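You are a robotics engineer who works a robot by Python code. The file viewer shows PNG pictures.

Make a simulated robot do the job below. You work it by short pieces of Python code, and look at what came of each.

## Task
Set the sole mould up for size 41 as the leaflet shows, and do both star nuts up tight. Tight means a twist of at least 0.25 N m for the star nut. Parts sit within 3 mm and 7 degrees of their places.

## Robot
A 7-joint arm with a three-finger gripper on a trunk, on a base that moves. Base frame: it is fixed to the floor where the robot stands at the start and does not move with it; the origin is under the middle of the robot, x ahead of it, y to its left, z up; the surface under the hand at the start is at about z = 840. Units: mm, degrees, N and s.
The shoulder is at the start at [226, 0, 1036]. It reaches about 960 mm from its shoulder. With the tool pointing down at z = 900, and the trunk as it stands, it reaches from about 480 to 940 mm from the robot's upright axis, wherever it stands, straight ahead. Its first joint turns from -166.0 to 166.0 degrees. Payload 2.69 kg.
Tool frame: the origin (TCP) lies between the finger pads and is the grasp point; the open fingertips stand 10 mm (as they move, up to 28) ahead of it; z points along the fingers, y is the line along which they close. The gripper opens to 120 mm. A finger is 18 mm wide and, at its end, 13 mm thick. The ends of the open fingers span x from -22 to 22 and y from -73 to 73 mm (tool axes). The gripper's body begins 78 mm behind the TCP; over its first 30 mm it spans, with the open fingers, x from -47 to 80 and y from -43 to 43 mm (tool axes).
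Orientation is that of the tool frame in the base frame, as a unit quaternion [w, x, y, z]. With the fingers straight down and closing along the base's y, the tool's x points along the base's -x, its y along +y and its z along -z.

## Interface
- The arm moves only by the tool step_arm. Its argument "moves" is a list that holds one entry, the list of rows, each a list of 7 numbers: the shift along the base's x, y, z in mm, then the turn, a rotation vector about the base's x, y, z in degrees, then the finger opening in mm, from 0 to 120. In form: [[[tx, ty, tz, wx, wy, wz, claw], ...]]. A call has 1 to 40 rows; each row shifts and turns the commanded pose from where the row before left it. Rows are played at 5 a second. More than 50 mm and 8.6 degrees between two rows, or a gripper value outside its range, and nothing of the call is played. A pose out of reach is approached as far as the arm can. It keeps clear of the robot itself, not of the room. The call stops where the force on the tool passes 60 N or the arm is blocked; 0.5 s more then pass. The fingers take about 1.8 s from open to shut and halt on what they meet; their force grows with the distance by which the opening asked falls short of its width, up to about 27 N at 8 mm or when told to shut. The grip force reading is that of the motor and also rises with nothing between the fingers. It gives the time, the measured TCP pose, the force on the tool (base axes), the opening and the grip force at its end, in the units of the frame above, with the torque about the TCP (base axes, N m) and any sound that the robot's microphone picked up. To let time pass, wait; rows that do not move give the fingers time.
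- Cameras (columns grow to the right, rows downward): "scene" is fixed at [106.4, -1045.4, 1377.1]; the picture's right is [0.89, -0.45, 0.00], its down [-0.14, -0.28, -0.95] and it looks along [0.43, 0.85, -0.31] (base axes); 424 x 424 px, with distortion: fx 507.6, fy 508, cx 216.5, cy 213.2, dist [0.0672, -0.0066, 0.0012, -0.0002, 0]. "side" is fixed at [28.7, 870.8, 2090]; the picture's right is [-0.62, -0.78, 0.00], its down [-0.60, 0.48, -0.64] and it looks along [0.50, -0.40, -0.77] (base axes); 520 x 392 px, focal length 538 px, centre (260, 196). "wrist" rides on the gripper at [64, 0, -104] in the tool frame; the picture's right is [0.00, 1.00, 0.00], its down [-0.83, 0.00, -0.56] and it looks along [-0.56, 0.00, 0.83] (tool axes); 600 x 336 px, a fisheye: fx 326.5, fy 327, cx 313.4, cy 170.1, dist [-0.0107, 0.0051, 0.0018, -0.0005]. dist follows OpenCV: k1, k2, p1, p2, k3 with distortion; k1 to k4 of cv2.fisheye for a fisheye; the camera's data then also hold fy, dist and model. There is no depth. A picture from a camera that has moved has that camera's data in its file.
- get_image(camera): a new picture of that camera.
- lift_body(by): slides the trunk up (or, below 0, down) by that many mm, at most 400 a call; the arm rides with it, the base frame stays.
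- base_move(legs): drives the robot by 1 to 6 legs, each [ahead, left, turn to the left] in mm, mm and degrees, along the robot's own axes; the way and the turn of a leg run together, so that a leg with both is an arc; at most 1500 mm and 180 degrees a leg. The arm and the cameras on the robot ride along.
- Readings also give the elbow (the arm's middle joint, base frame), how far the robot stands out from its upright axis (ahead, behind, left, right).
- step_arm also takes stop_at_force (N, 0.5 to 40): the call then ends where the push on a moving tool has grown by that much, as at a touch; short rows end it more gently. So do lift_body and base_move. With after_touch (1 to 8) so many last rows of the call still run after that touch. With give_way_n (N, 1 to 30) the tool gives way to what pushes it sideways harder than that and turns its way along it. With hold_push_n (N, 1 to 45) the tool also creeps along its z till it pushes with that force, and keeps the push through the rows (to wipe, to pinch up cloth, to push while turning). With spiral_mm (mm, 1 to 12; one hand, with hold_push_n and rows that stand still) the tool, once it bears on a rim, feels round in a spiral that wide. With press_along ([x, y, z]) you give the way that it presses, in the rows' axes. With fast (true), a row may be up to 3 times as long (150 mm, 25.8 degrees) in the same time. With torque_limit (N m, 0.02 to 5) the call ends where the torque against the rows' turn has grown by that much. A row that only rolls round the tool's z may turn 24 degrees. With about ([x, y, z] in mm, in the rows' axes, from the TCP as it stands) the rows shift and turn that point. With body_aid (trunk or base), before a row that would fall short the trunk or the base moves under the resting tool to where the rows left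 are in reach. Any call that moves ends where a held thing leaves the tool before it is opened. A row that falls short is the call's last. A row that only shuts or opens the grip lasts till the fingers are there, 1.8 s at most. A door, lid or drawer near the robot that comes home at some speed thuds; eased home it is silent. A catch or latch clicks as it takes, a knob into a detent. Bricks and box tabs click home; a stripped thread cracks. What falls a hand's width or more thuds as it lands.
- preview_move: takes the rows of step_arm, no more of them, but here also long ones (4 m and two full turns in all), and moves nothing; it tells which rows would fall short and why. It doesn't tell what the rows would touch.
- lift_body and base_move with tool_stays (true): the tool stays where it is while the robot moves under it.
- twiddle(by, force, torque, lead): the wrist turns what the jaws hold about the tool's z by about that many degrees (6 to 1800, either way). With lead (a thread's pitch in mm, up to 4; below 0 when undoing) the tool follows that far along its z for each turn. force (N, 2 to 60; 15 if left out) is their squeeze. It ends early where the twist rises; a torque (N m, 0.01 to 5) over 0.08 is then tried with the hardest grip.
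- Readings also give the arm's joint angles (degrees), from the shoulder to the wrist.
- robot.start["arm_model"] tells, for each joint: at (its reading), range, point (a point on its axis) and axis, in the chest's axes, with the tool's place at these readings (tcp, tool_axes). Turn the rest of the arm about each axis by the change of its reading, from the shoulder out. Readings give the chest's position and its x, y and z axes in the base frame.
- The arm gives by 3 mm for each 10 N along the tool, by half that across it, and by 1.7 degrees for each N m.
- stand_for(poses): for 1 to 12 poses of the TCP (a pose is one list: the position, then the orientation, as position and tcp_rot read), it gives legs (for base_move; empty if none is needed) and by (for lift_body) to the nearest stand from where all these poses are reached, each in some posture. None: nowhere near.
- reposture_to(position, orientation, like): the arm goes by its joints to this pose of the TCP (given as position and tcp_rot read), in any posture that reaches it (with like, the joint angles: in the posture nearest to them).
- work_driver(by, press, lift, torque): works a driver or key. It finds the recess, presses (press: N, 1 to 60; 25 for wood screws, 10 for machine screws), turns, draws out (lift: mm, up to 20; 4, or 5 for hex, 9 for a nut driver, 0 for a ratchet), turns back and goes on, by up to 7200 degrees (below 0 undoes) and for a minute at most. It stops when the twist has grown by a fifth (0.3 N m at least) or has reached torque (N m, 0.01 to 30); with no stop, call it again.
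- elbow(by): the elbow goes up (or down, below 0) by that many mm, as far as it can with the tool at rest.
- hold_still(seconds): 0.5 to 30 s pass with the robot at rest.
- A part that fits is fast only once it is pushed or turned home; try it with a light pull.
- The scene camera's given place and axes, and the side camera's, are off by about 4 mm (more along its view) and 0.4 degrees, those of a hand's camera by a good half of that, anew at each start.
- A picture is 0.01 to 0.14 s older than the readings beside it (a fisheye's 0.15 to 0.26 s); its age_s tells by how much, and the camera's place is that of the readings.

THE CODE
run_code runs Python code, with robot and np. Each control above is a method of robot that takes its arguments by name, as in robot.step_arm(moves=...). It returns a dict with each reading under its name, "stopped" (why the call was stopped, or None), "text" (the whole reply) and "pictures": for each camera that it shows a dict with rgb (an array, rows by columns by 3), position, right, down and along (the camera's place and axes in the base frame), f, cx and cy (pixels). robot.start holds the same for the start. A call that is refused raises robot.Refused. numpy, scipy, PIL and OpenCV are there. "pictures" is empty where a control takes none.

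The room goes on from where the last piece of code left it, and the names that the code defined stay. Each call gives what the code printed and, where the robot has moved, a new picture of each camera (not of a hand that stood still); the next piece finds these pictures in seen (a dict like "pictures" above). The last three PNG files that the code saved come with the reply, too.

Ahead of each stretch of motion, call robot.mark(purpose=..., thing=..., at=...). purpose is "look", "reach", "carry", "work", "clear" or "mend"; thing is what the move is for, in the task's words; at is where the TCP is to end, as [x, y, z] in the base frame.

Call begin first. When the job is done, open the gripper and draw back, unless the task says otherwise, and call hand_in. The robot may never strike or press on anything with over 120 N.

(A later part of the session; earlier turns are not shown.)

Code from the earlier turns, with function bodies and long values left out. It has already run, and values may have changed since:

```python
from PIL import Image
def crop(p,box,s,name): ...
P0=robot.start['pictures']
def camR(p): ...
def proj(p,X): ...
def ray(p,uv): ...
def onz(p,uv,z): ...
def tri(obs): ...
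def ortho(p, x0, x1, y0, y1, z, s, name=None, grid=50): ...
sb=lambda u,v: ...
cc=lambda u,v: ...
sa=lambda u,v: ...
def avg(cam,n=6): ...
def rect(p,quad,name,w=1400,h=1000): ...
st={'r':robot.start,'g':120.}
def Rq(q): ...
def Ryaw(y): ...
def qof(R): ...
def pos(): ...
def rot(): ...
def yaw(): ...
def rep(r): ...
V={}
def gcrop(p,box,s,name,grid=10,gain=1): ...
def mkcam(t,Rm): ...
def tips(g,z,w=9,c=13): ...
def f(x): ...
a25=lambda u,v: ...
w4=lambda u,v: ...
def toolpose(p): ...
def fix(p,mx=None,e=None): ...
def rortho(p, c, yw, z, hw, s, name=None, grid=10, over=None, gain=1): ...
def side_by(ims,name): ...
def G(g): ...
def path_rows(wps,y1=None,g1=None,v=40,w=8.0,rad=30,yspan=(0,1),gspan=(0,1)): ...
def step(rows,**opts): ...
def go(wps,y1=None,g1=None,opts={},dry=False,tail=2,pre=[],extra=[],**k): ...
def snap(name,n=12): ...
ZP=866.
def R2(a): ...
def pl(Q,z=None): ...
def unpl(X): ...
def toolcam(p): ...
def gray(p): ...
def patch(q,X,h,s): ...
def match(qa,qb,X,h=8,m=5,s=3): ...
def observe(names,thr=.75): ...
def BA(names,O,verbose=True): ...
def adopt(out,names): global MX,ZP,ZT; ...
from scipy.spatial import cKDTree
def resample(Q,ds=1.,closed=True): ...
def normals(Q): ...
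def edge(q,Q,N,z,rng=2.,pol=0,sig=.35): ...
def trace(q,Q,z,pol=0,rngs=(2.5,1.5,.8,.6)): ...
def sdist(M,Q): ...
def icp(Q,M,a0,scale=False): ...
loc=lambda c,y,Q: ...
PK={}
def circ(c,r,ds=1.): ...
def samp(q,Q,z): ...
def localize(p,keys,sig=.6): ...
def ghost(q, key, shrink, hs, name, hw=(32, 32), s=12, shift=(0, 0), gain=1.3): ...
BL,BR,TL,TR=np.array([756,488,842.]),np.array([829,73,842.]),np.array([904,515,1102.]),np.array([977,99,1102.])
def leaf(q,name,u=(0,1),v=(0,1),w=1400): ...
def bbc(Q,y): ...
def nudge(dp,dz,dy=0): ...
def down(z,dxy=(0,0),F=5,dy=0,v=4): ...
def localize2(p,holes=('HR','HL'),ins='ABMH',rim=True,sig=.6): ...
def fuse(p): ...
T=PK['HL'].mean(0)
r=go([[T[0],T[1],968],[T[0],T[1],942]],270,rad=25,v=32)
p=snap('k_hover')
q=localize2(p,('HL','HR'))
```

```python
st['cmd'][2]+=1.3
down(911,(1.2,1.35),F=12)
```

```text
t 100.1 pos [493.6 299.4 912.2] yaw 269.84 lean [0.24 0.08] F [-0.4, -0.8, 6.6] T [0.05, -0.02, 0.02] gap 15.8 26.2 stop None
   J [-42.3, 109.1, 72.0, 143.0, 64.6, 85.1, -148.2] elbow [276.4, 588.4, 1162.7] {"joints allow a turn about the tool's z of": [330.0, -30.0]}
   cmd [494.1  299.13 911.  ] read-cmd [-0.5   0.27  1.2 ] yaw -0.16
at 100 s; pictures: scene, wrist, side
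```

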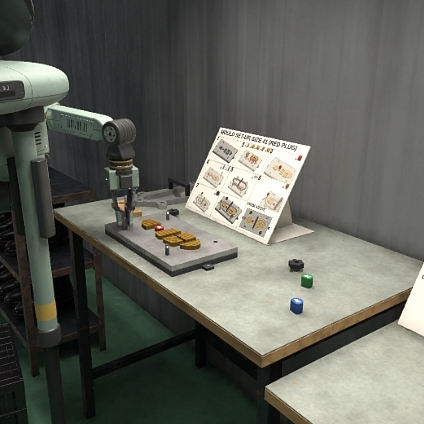

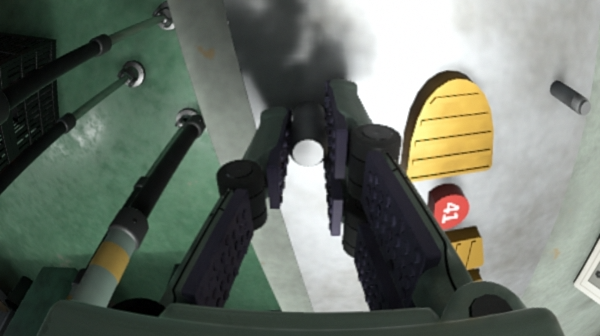

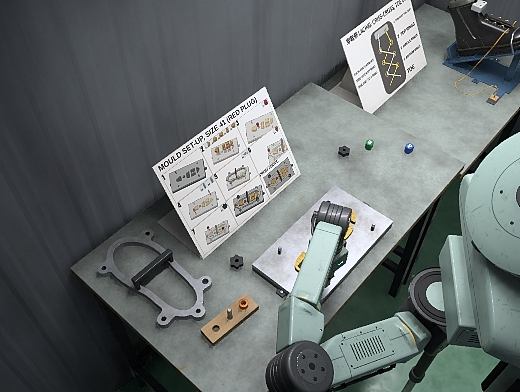

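```python
robot.mark(purpose='clear',thing='thick pin',at=[494,299,955])
step([[0,0,1.5,0,0,0,32],G(32)])
c=st['cmd']
robot.mark(purpose='reach',thing='thin pin',at=[571,537,904])
r=go([[c[0],c[1],960],[571,536.3,957],[571,536.3,930]],272,yspan=(.12,.85),rad=20); assert r
p=snap('n_pre'); q=fuse(p); print(q['T'])
print(onz(fix(V['k_pre']),a25(768,450),895))
side_by([rortho(q,(571,536.3),272,z,(22,18),14,grid=5,gain=1.3) for z in (895,857.3)],'a.png')
rortho(q,(720,600),0,858,(140,120),4,'b.png',grid=20)
```

```text
t 100.8 pos [492.6 300.2 911.9] yaw 269.84 lean [0.24 0.08] F [-0.6, -0.3, -1.1] T [-0.02, 0.02, 0.03] gap 31.9 0.2 stop None
   J [-42.4, 109.1, 72.1, 143.1, 64.7, 85.0, -148.3] elbow [276.4, 588.4, 1162.7] {"joints allow a turn about the tool's z of": [330.0, -30.0]}
   cmd [494.1  299.13 912.5 ] read-cmd [-1.5   1.07 -0.6 ] yaw -0.16
t 103.2 pos [570.6 536.1 929. ] yaw 272.11 lean [0.32 0.01] F [-0.1, 0.1, -0.7] T [-0.02, 0.02, 0.04] gap 31.9 0.0 stop None
   J [-52.1, 100.9, 77.9, 111.4, 75.5, 96.7, -109.2] elbow [218.7, 605.4, 1110.1] {'mean force': [-0.18, -0.2, -0.24], "joints allow a turn about the tool's z of": [280.0, -70.0]}
   cmd [571.  536.3 930. ] read-cmd [-0.4 -0.2 -1. ] yaw 0.11
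   cam-implied TCP - cmd [-0.68  0.31 -1.71] lean [0.2  0.02]
[570.46 536.35 928.65]
[571.09 535.46 895.  ]
at 103 s; pictures: scene, wrist, side, a.png, b.png
```

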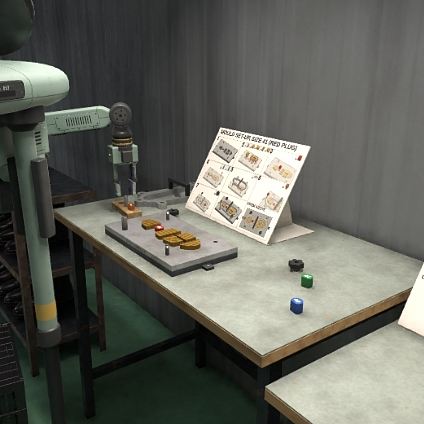

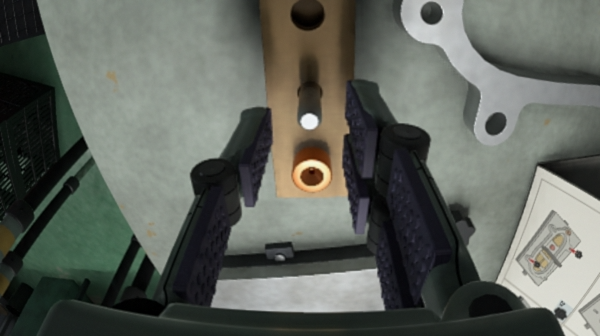

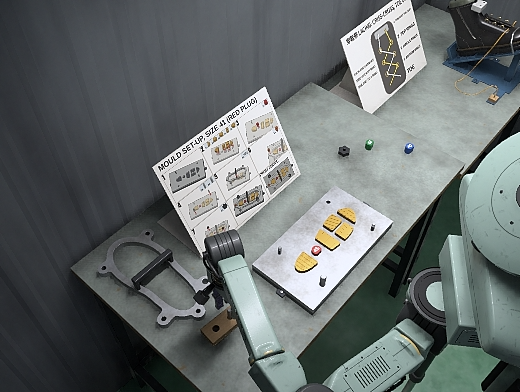

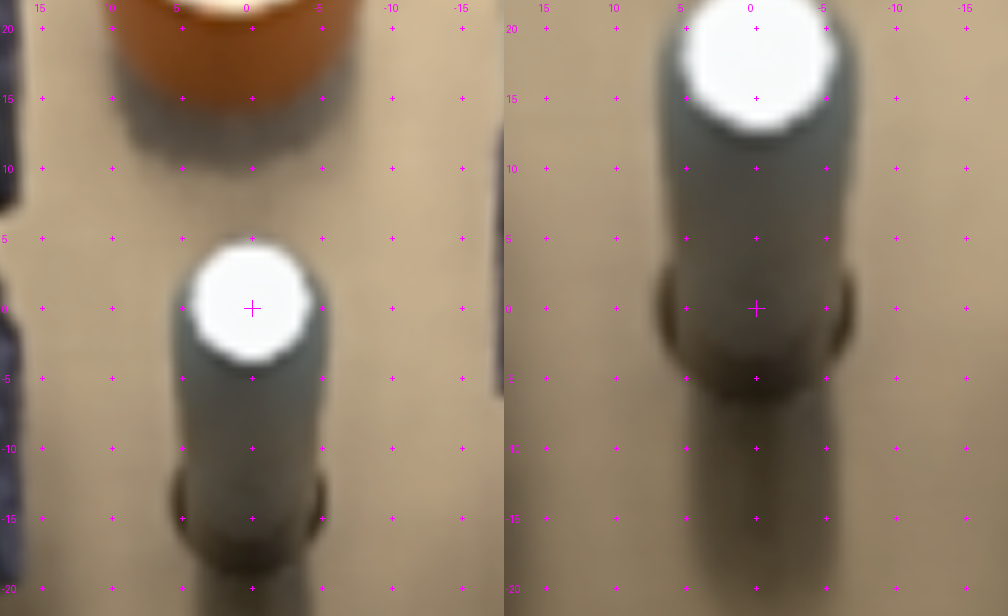

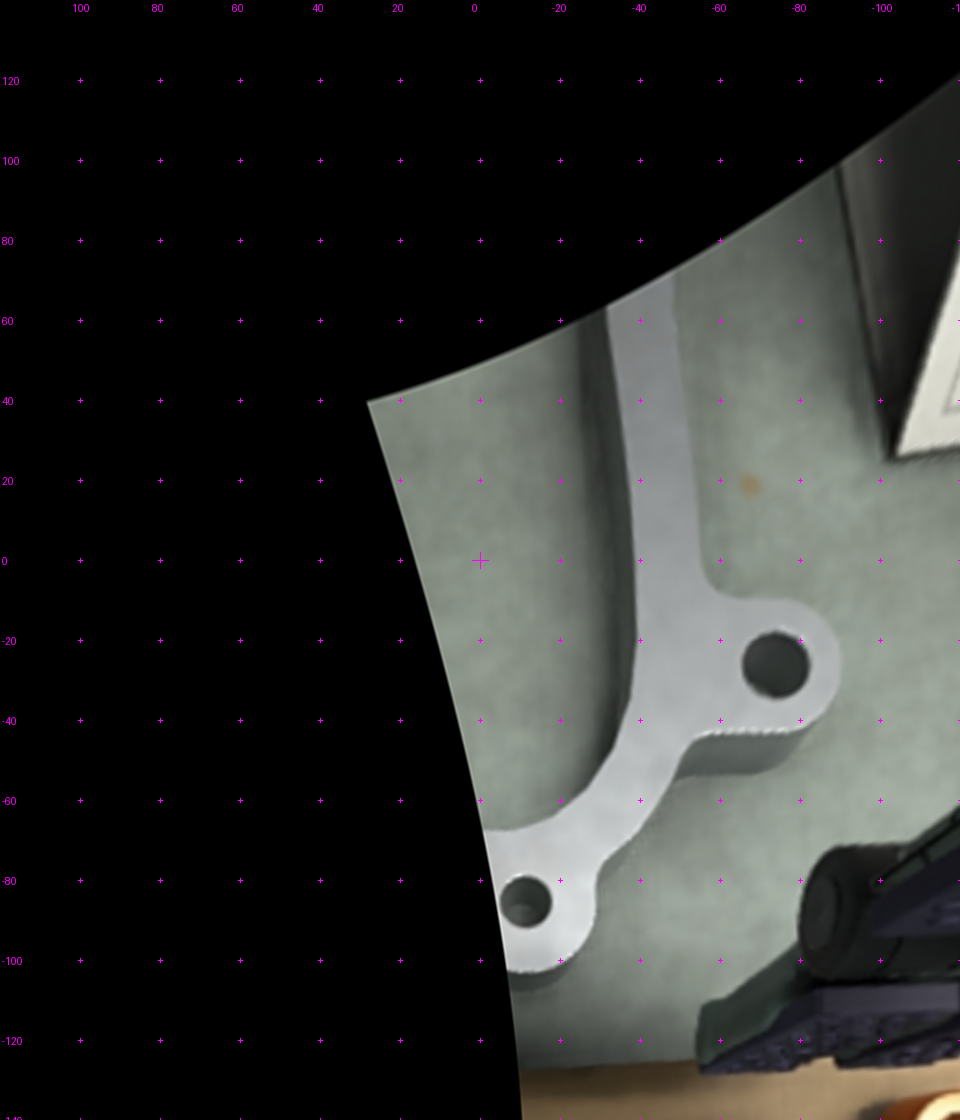

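```python
st['cmd']=q['T'].copy()
r=go([[570.9,535.8,903.5]],272,32,v=20,tail=0,extra=[G(0)]); assert r
assert 7<st['r']['finger_gap']<14
T=PK['HR'].mean(0)
robot.mark(purpose='carry',thing='thin pin',at=[683,98,913])
r=go([[570.9,535.8,978],[T[0],T[1],975],[T[0],T[1],942]],258,yspan=(.25,.85),rad=25,v=36); assert r
p=snap('n_hover'); q=localize2(p,('HR',))
ghost(q,'HR',.4,(-8.5,-58.5,ZP-q['T'][2]),'b.png',hw=(30,14),s=14,gain=1.7)
```

```text
t 105.1 pos [571.1 536.1 904.2] yaw 272.11 lean [0.24 0.09] F [-0.5, 0.9, -0.2] T [0.04, 0.04, 0.01] gap 10.1 26.7 stop None
   J [-52.0, 99.3, 80.6, 112.5, 77.9, 94.8, -109.7] elbow [219.7, 610.9, 1099.9] {"joints allow a turn about the tool's z of": [280.0, -70.0]}
   cmd [570.9 535.8 903.5] read-cmd [0.2 0.3 0.7] yaw 0.11
t 109.2 pos [685.6  99.2 941.8] yaw 258.14 lean [0.25 0.06] F [0.7, -0.1, 0.0] T [0.01, 0.01, 0.02] gap 10.1 27.0 stop None
   J [9.1, 109.7, 84.6, 102.3, 70.0, 90.9, -146.3] elbow [520.5, 421.7, 1162.2] {'mean force': [-0.18, 0.2, -0.2], "joints allow a turn about the tool's z of": [320.0, -30.0]}
   cmd [683.33  97.93 942.  ] read-cmd [ 2.27  1.27 -0.2 ] yaw 0.14
   cam-implied TCP - cmd [0.83 1.34 0.42] lean [0.22 0.22]
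localize n 370 rms 0.22 e [ 0.72  0.95 -0.51  0.04 -0.05 -0.02] T [684.89 100.23 941.91] T-cmd [ 1.55  2.29 -0.09] yaw -101.87 lean [0.27 0.25]
at 109 s; pictures: scene, wrist, side, b.png
```

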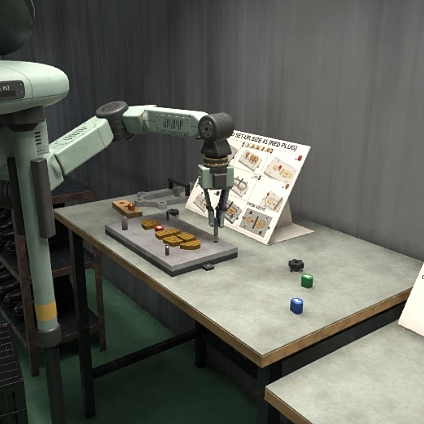

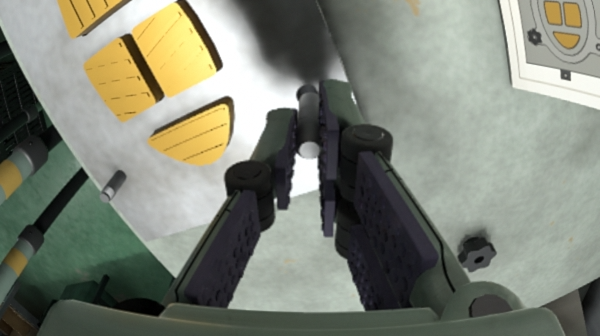

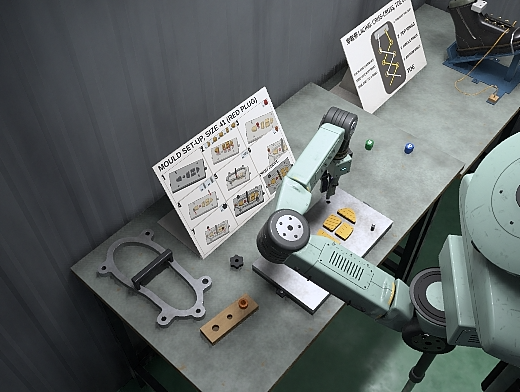

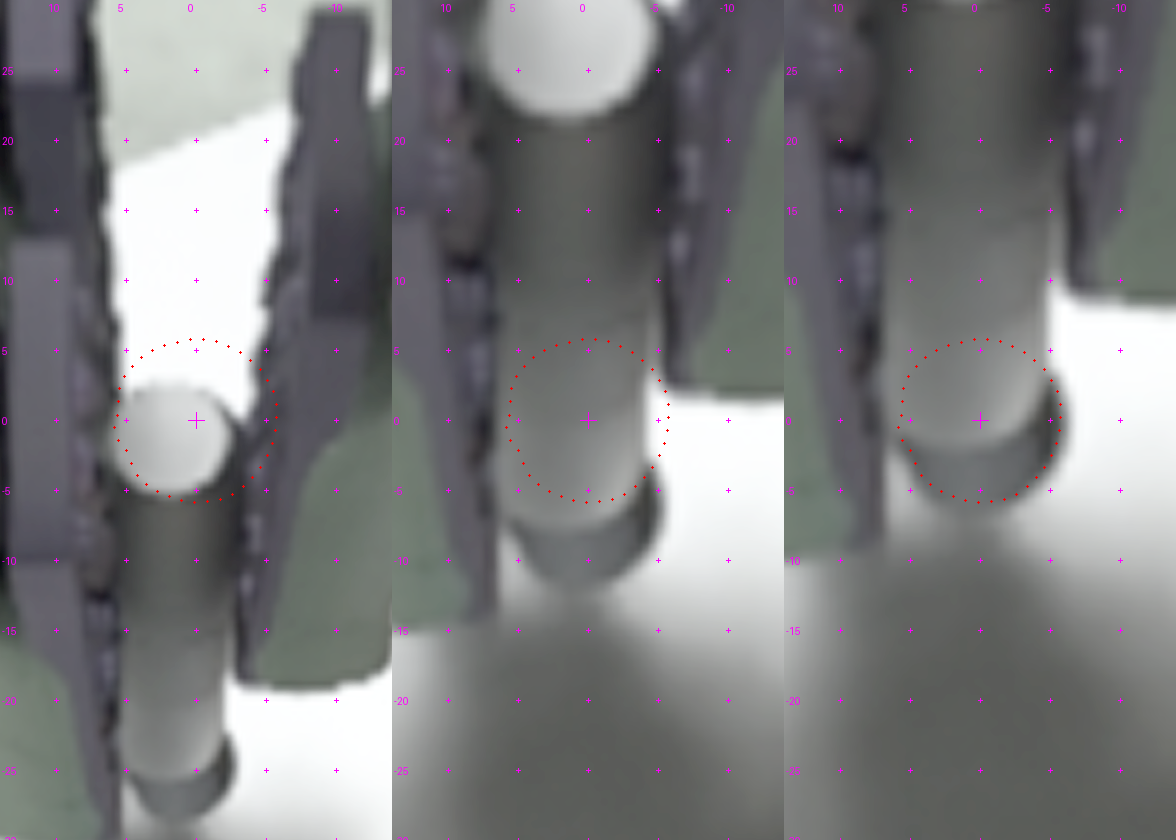

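```python
down(910.5,R2(258)@[1.25,-1.4],F=12)
```

```text
t 111.3 pos [682.9  97.  912.8] yaw 258.14 lean [0.41 0.04] F [-0.6, -0.2, 5.1] T [0.01, 0.0, -0.03] gap 10.1 27.1 stop None
   J [9.2, 107.9, 87.2, 104.4, 72.3, 88.2, -147.6] elbow [523.4, 421.4, 1148.4] {"joints allow a turn about the tool's z of": [320.0, -30.0]}
   cmd [681.7  97.  910.5] read-cmd [ 1.2 -0.   2.3] yaw 0.14
at 111 s; pictures: scene, wrist, side
```

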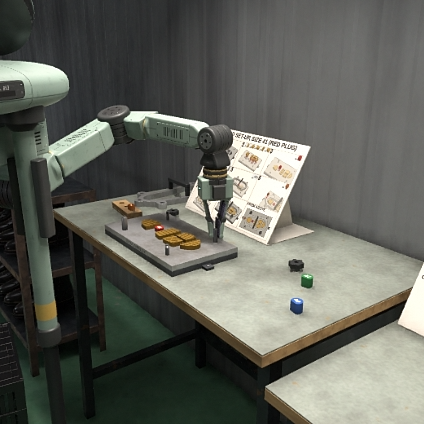

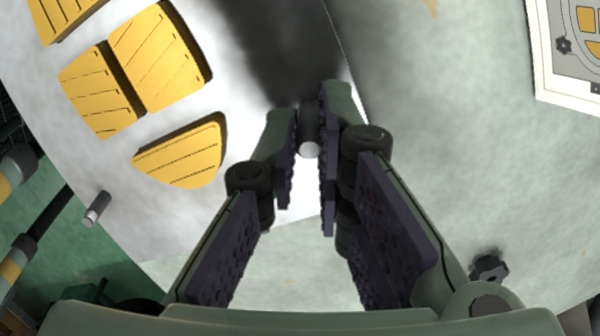

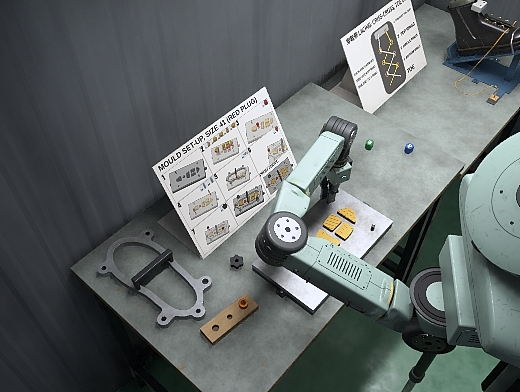

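```python
a=tri([(P0['side'],sb(433,322)),(P0['scene'],cc(431,258))]);b=tri([(P0['side'],sb(297,436)),(P0['scene'],cc(359,235))]);print(a,b)
h=(a[0]+b[0])/2+[5.5,-1,-11]; print('handle',h)
assert 790<h[0]<812 and 605<h[1]<630 and 880<h[2]<925
robot.mark(purpose='clear',thing='thin pin',at=[683,97,960])
step([[0,0,2,0,0,0,30],G(30)])
c=st['cmd']
robot.mark(purpose='reach',thing='frame handle',at=[h[0],h[1],h[2]+3])
r=go([[c[0],c[1],970],[735,540,975],[h[0],h[1],975],[h[0],h[1],h[2]+45]],280,44,yspan=(.12,.85),gspan=(.2,.7),rad=25); assert r
p=snap('fr_pre'); q=fuse(p); print(q['T'])
crop(p,(0,0,600,336),2.5,'b.png')
rortho(q,h,280,858,(110,190),4,'a.png',grid=20)
rortho(q,h,280,h[2],(75,30),6,'c.png',grid=10,gain=1.6)
```

```text
(array([800.64, 563.75, 910.54]), [array([0.7, 1.9]), array([ 1.2, -0.9])]) (array([778.89, 677.59, 909.12]), [array([1.1, 2.8]), array([ 1.6, -1.2])])
handle [795.26 619.67 898.83]
t 112.0 pos [682.8  96.9 912.8] yaw 258.14 lean [0.41 0.04] F [-0.2, -0.8, -0.2] T [-0.01, -0.02, -0.03] gap 30.0 0.0 stop None
   J [9.2, 108.0, 87.1, 104.5, 72.3, 88.2, -147.6] elbow [523.8, 424.1, 1150.5] {"joints allow a turn about the tool's z of": [320.0, -30.0]}
   cmd [681.7  97.  912.5] read-cmd [ 1.1 -0.1  0.3] yaw 0.14
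t 116.0 pos [794.1 619.4 942.2] yaw 279.82 lean [0.16 0.01] F [0.3, -0.4, 0.6] T [0.0, -0.02, 0.03] gap 43.9 0.0 stop None
   J [-11.5, 102.5, 89.0, 45.3, 81.8, 99.3, -90.3] elbow [451.5, 522.9, 1113.4] {'mean force': [0.2, -0.28, -0.1], "joints allow a turn about the tool's z of": [260.0, -80.0]}
   cmd [795.26 619.67 943.83] read-cmd [-1.16 -0.27 -1.63] yaw -0.18
   cam-implied TCP - cmd [ 0.3  -1.78  0.49] lean [0.1  0.01]
[794.83 618.64 943.26]
at 116 s; pictures: scene, wrist, side, b.png, a.png, c.png
```

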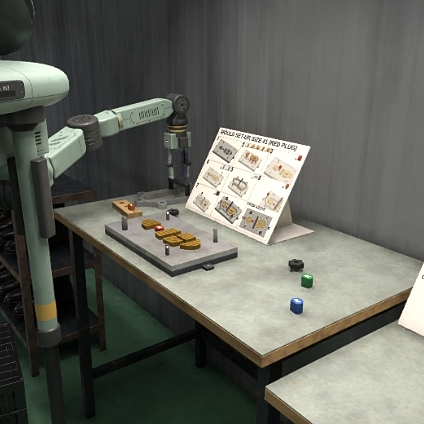

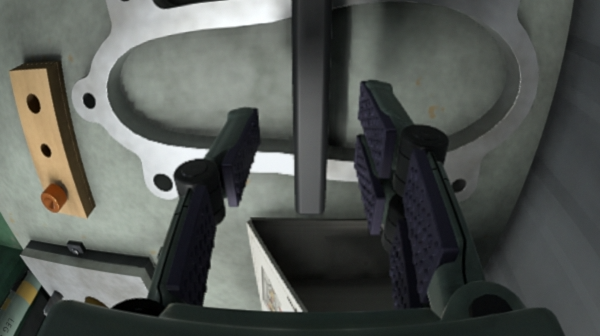

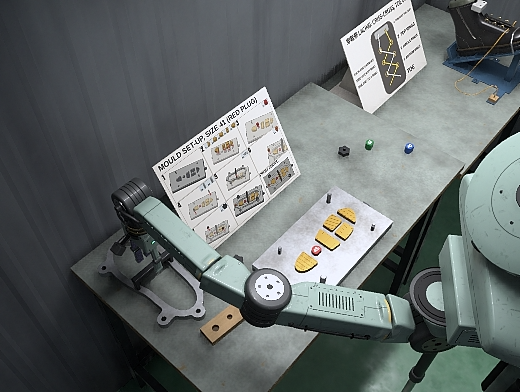

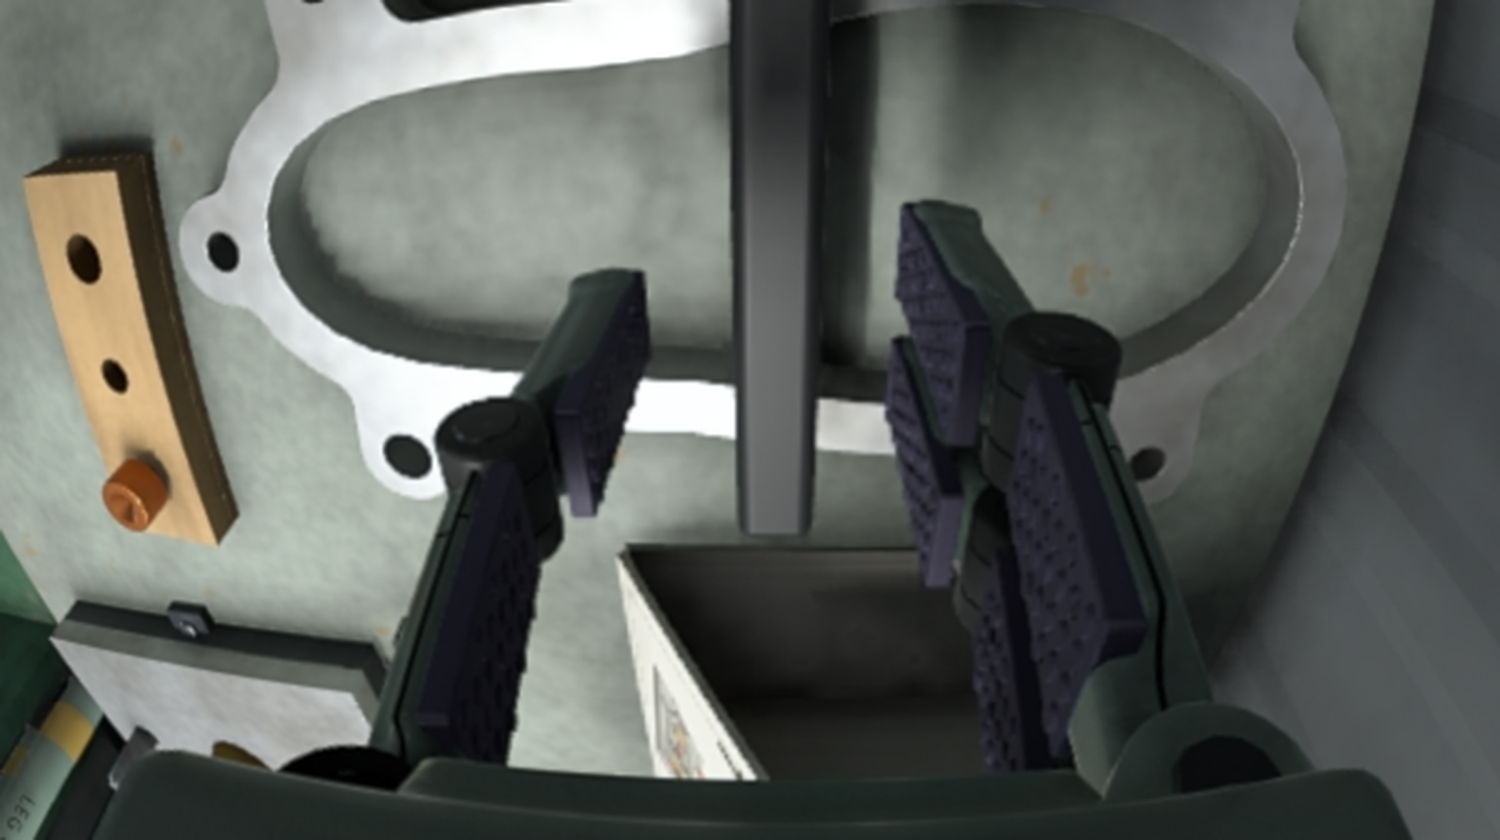

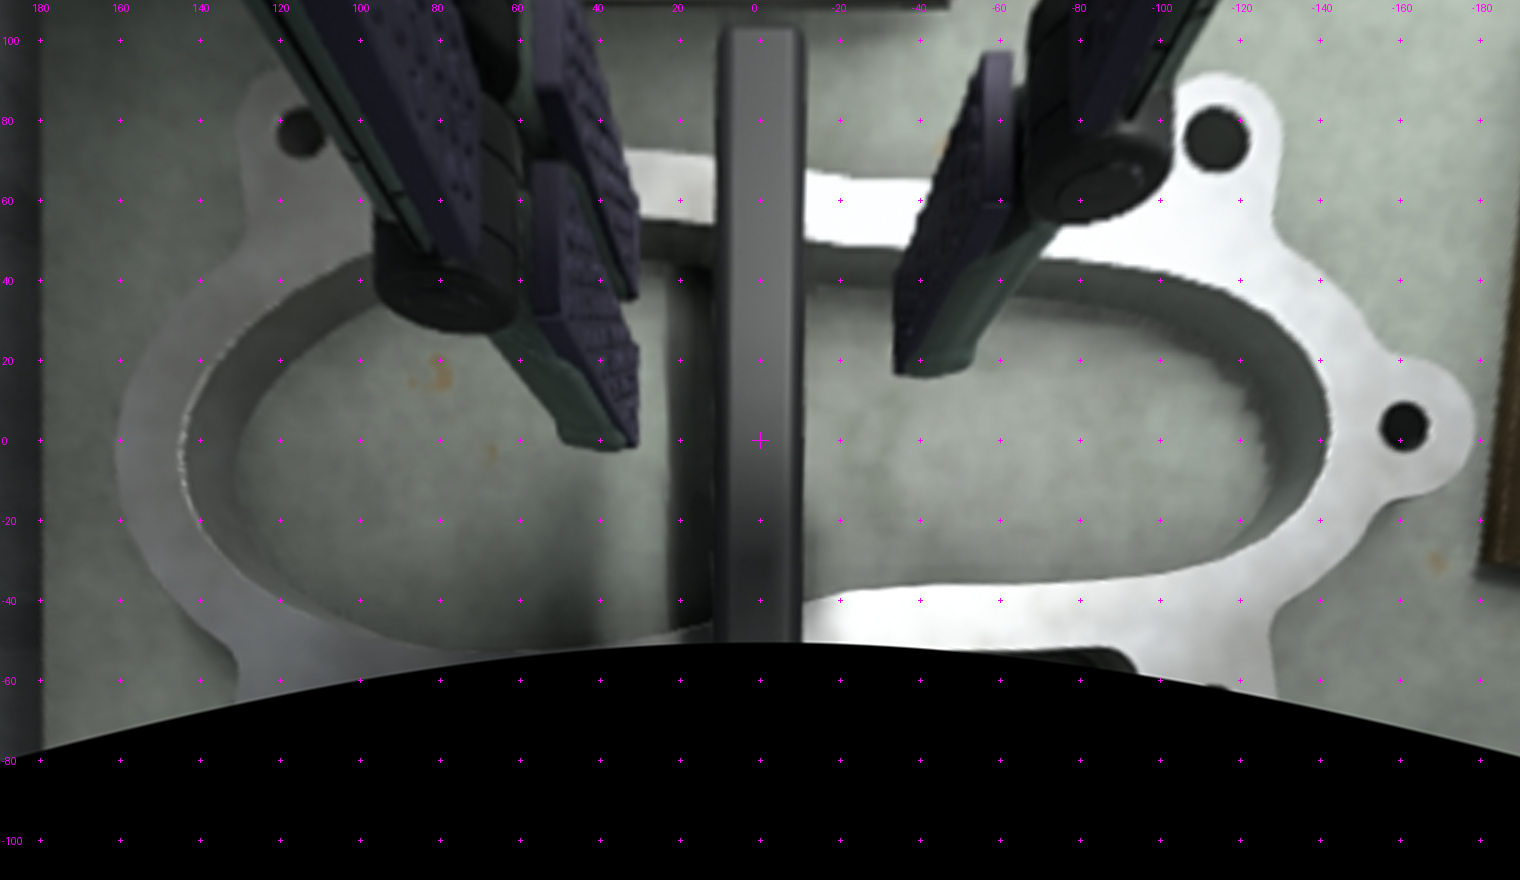

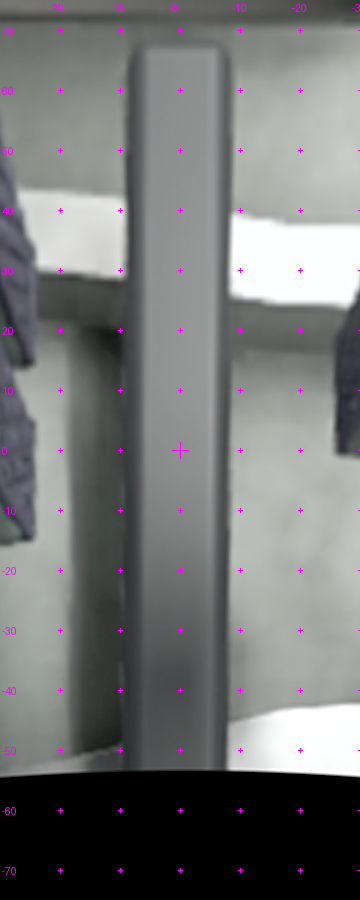

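```python
ZF=857.6
FH={}
for k,c,r_ in (('K',(75.3,-114.2),8.3),('B',(3.6,-161),6.2)):
    FH[k]=trace(q,circ(loc(h,280,c),r_),ZF,1); print(k,(FH[k].mean(0)-h[:2])@R2(280),np.ptp(FH[k],axis=0))
st['cmd']=q['T'].copy()
g=loc(h,280,(2.5,.3))
r=go([[g[0],g[1],925],[g[0],g[1],902]],280.1,32,v=20,tail=0,extra=[G(0)]); assert r
assert 12<st['r']['finger_gap']<20
robot.mark(purpose='carry',thing='frame',at=[587,197,932])
r=go([[g[0],g[1],945]],v=15); assert r
p=snap('fr_up'); q=fuse(p); print(q['T'])
rortho(toolcam(p),(0,0),0,-44.4,(110,190),4,'a.png',grid=20)
```

```text
K [  75.29 -114.37] [16.88 16.76]
B [   3.41 -161.47] [12.25 12.56]
t 118.1 pos [796.6 620.9 903.2] yaw 279.82 lean [0.07 0.09] F [-2.9, -0.2, -0.3] T [0.02, -0.02, -0.04] gap 17.9 27.2 stop None
   J [-12.1, 99.5, 90.3, 47.3, 82.9, 96.2, -91.1] elbow [446.2, 532.1, 1095.7] {"joints allow a turn about the tool's z of": [260.0, -80.0]}
   cmd [795.99 617.26 902.  ] read-cmd [0.61 3.64 1.2 ] yaw -0.28
t 120.4 pos [796.9 620.5 946.3] yaw 279.98 lean [0.24 0.1 ] F [-0.1, 0.9, -9.6] T [0.01, -0.05, 0.0] gap 17.9 26.9 stop None
   J [-10.5, 102.8, 89.2, 43.7, 81.7, 99.5, -89.5] elbow [454.3, 521.1, 1116.6] {'mean force': [-0.1, -0.39, -9.43], "joints allow a turn about the tool's z of": [260.0, -80.0]}
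   cmd [795.99 617.26 945.  ] read-cmd [0.91 3.24 1.3 ] yaw -0.12
   cam-implied TCP - cmd [1.52 2.45 1.54] lean [0.11 0.08]
[797.2  620.1  946.42]
at 120 s; pictures: scene, wrist, side, a.png
```

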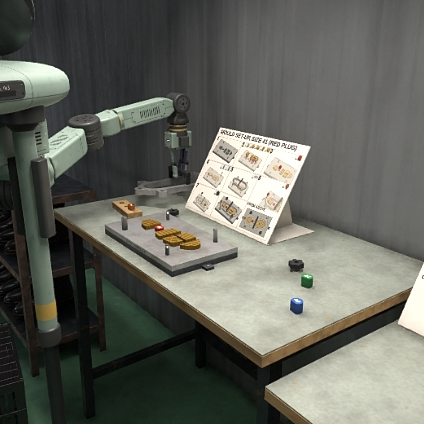

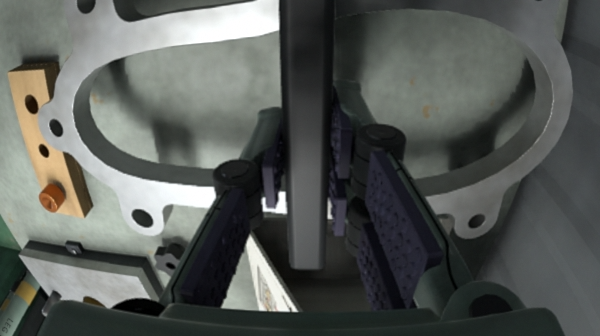

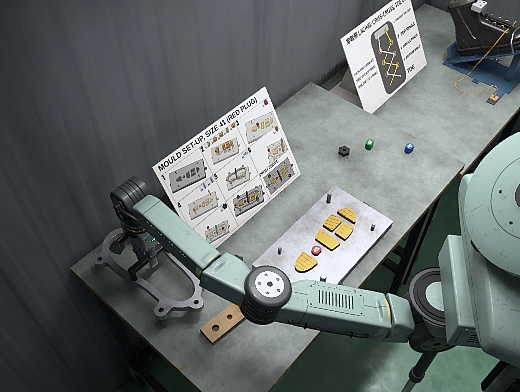

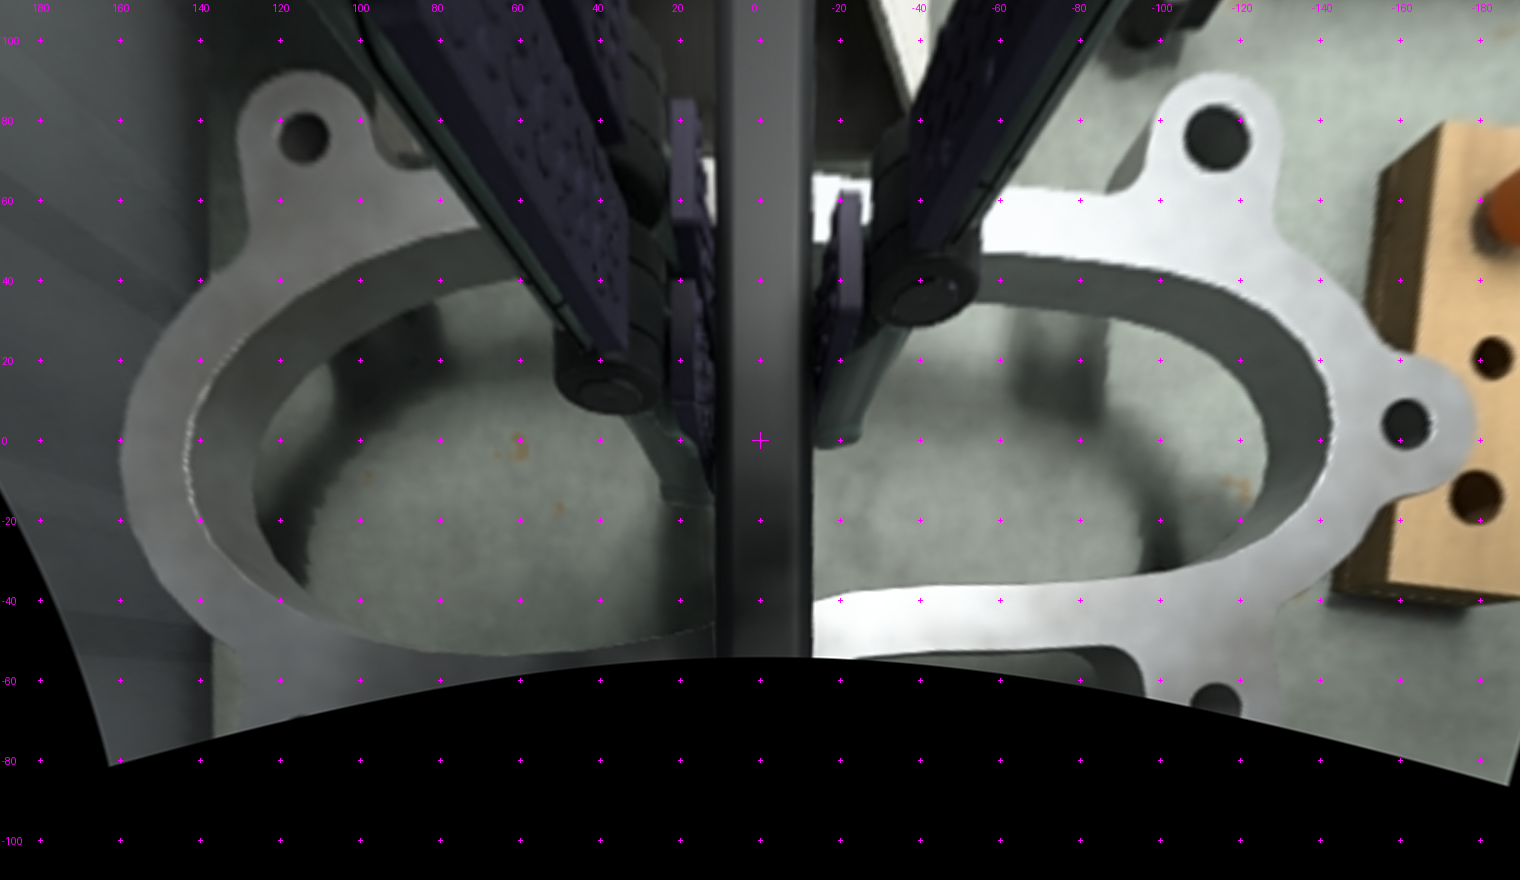

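```python
ims=[]
for n,c in (('k_hover',(60.5,144.5)),('m_hover3',(60.5,144.5)),('f1_done',(60.5,144.5)),('n_hover',(-84,-85)),('f1_stop',(-84,-85)),('h_done',(-84,-85))):
    a=rortho(fix(V[n]),pl(c),10,ZP,(13,13),10,grid=5,gain=1.4); b=rortho(fix(V[n]),pl(c),10,ZP+30,(13,13),10,grid=5,gain=1.4)
    I=Image.new('RGB',(260,520)); I.paste(a,(0,0)); I.paste(b,(0,260)); ims.append(I)
side_by(ims,'a.png')
tc=toolcam(p)
for hh in (-44.4,-45.5):
    print(hh,[trace(tc,circ(c,r_),hh,1).mean(0) for c,r_ in (((75.6,-114.3),8.3),((75.6,114),6.4),((4.2,-161.7),6.2))])
outl=np.vstack([circ(c,17,3) for c in ((75.6,-114.3),(75.6,114),(4,-161.7),(-67,-114),(-77,114))]+[resample([(70,0),(72,60),(30,150),(-5,161),(-40,145),(-70,60),(-55,-80),(62,-80)],5)])
Lp=np.array([BL+u*(BR-BL)+v*(TL-BL) for u in np.linspace(0,1,60) for v in np.linspace(0.1,1,40)])
st['cmd']=q['T'].copy()
T=pl([-7.5,29.7])
wps=[[790,620,990],[600,540,992],[T[0],T[1],992],[T[0],T[1],980]]
kw=dict(yspan=(.22,.8),rad=60,v=34,w=7)
rows=np.array(path_rows(wps,190,**kw)); X=st['cmd']+np.cumsum(rows[:,:3],0); Y=st['yaw']+np.cumsum(rows[:,5])
for x,y in zip(X,Y):
    O=np.c_[loc(x,y,outl),np.full(len(outl),x[2]-65)]; print(x,round(y),round(cKDTree(Lp).query(O)[0].min()),round(np.linalg.norm(O[:,:2]-[222,255],axis=1).min()))
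go(wps,190,dry=True,**kw)
```

```text
-44.4 [array([  75.32, -114.25]), array([ 75.35, 113.91]), array([   3.85, -161.6 ])]
-45.5 [array([  76.35, -115.12]), array([ 76.39, 114.76]), array([   4.36, -162.82])]
[795.82 620.08 954.8 ] 280 56 515
[787.99 618.36 978.3 ] 280 54 508
[758.44 606.62 989.01] 280 45 478
[727.14 593.53 990.66] 280 37 446
[697.72 581.15 990.97] 278 14 418
[673.76 571.06 991.22] 271 2 397
[649.9  560.74 991.47] 264 21 374
[628.01 546.87 991.7 ] 257 23 352
[611.02 527.33 991.88] 250 36 334
[601.12 503.41 991.97] 243 49 319
[597.72 477.69 992.  ] 236 47 310
[596.76 451.71 992.  ] 229 55 304
[595.81 425.73 992.  ] 222 65 299
[594.86 399.75 992.  ] 215 76 296
[593.9  373.76 992.  ] 208 89 294
[592.95 347.78 992.  ] 201 103 294
[592.  321.8 992. ] 194 119 295
[590.93 292.61 992.  ] 190 131 290
[589.68 258.64 992.  ] 190 138 275
[588.44 224.68 991.32] 190 144 264
[587.52 199.58 987.76] 190 148 258
[587.46 197.95 980.  ] 190 145 257
NOT MOVED 22 every row is in reach
at 120 s; pictures: scene, wrist, side, a.png
```

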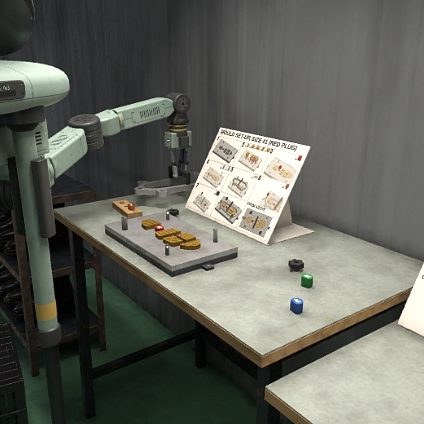

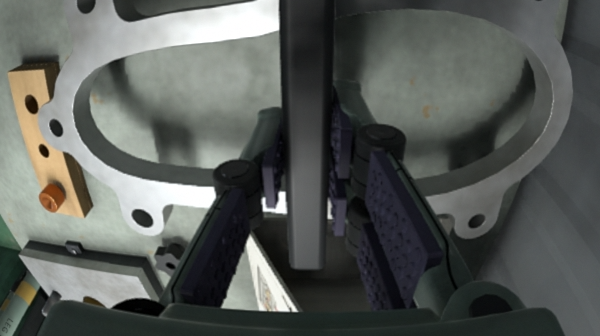

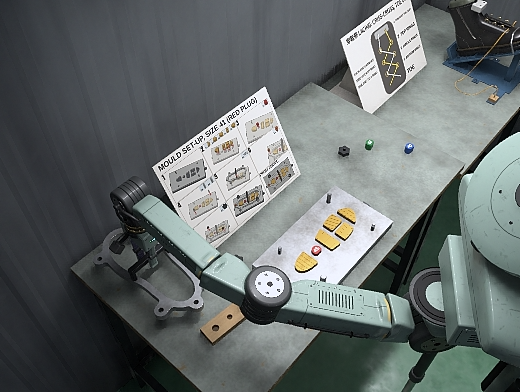

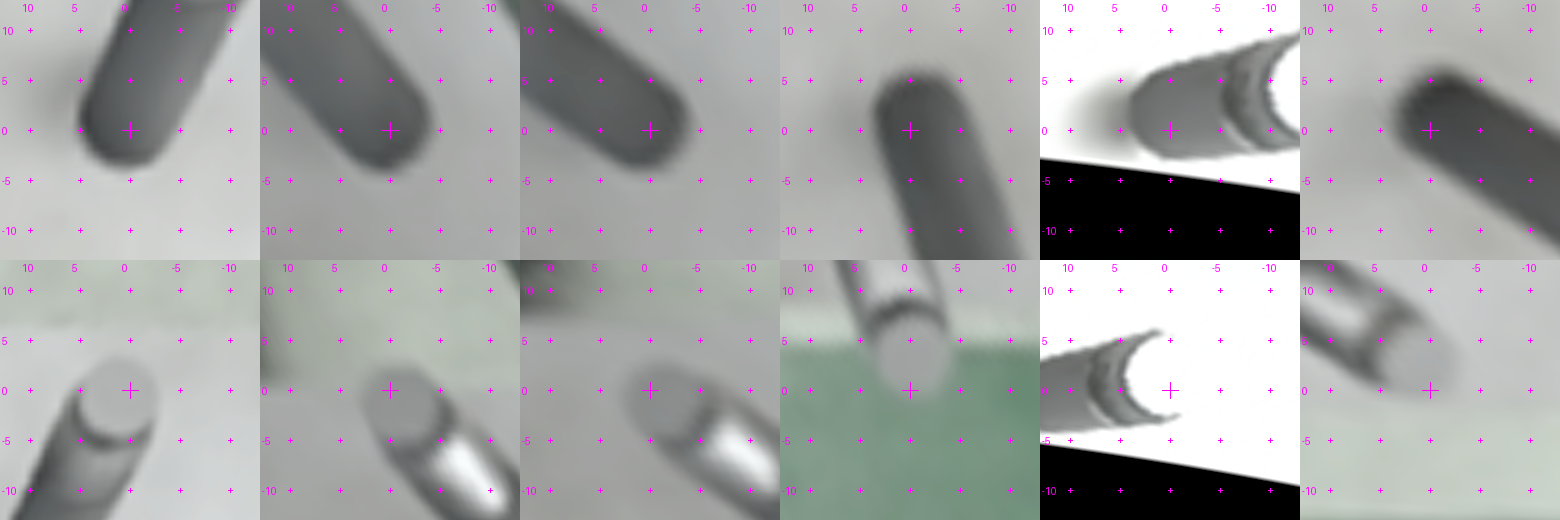

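```python
SL,SR=pl([61.3,144.8])[:2],pl([-82.5,-85.8])[:2]
T=pl([-6.6,29.3])
wps=[[790,626,990],[590,610,992],[T[0],T[1],992],[T[0],T[1],980]]
kw=dict(yspan=(.29,.9),rad=80,v=34,w=7)
rows=np.array(path_rows(wps,190.2,**kw)); X=st['cmd']+np.cumsum(rows[:,:3],0); Y=st['yaw']+np.cumsum(rows[:,5])
cl=[round(cKDTree(Lp).query(np.c_[loc(x,y,outl),np.full(len(outl),x[2]-65)])[0].min()) for x,y in zip(X,Y)]; print(cl)
assert min(cl)>=50
r=go(wps,190.2,**kw); assert r
p=snap('fr_hover'); q=localize2(p,(),rim=True)
def frame_fit(q,hh=-45.6):
    tc=toolcam(q); o=[]
    for c,r_ in (((76.4,-115.1),8.3),((76.4,114.8),6.4),((4.4,-162.8),6.2)):
        m=trace(tc,circ(c,r_),hh,1).mean(0); o.append(q['T']+q['M']@np.r_[m,hh]); print('  in hand',m,'plate',unpl(o[-1]),'z %.1f'%o[-1][2])
    print('  wanted',unpl(PK['HL'].mean(0)),unpl(SR)); return o
frame_fit(q)
rortho(q,pl([-30,30]),10,ZP,(110,200),3.8,'a.png',over=[(p['used'],(0,255,0))],grid=50)
rortho(toolcam(p),(0,0),0,-45.6,(110,190),4,'b.png',grid=20)
```

```text
[57, 59, 62, 63, 51, 49, 51, 58, 61, 51, 56, 54, 57, 65, 73, 84, 95, 108, 122, 138, 144, 146, 144]
Traceback (most recent call last):
  File "code59", line 8, in <module>
    assert min(cl)>=50
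           ^^^^^^^^^^^
AssertionError
at 120 s; pictures: none, as the robot has not moved
```

```python
r=go(wps,190.2,**kw); assert r
p=snap('fr_hover'); q=localize2(p,(),rim=True)
def frame_fit(q,hh=-45.6):
    tc=toolcam(q); o=[]
    for c,r_ in (((76.4,-115.1),8.3),((76.4,114.8),6.4),((4.4,-162.8),6.2)):
        m=trace(tc,circ(c,r_),hh,1).mean(0); o.append(q['T']+q['M']@np.r_[m,hh]); print('  in hand',m,'plate',unpl(o[-1]),'z %.1f'%o[-1][2])
    print('  wanted',unpl(PK['HL'].mean(0)),unpl(SR)); return o
frame_fit(q)
rortho(q,pl([-30,30]),10,ZP,(110,200),3.8,'a.png',over=[(p['used'],(0,255,0))],grid=50)
rortho(toolcam(p),(0,0),0,-45.6,(110,190),4,'b.png',grid=20)
```

```text
t 126.0 pos [586.1 196.3 979.6] yaw 189.98 lean [ 0.01 -0.11] F [0.0, -0.1, -9.3] T [-0.06, 0.0, 0.02] gap 17.9 27.0 stop None
   J [-12.5, 108.0, 69.6, 122.3, 63.9, 96.5, -80.3] elbow [437.4, 517.8, 1158.8] {'mean force': [0.2, 0.04, -9.62], "joints allow a turn about the tool's z of": [260.0, -100.0]}
   cmd [588.41 197.71 980.  ] read-cmd [-2.31 -1.41 -0.4 ] yaw -0.22
   cam-implied TCP - cmd [-1.1  -3.12  0.46] lean [0.12 0.05]
localize n 261 rms 0.22 e [ 0.12  0.54 -0.16  0.   -0.02 -0.  ] T [587.43 195.14 980.3 ] T-cmd [-0.98 -2.57  0.3 ] yaw -170.00 lean [0.14 0.06]
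  in hand [  75.94 -114.46] plate [-83.84 141.42] z 934.6
  in hand [ 76.73 115.55] plate [-84.62 -88.59] z 934.4
  in hand [   4.43 -161.9 ] plate [-12.34 188.87] z 934.8
  wanted [-83.28 144.44] [-82.5 -85.8]
at 126 s; pictures: scene, wrist, side, a.png, b.png
```

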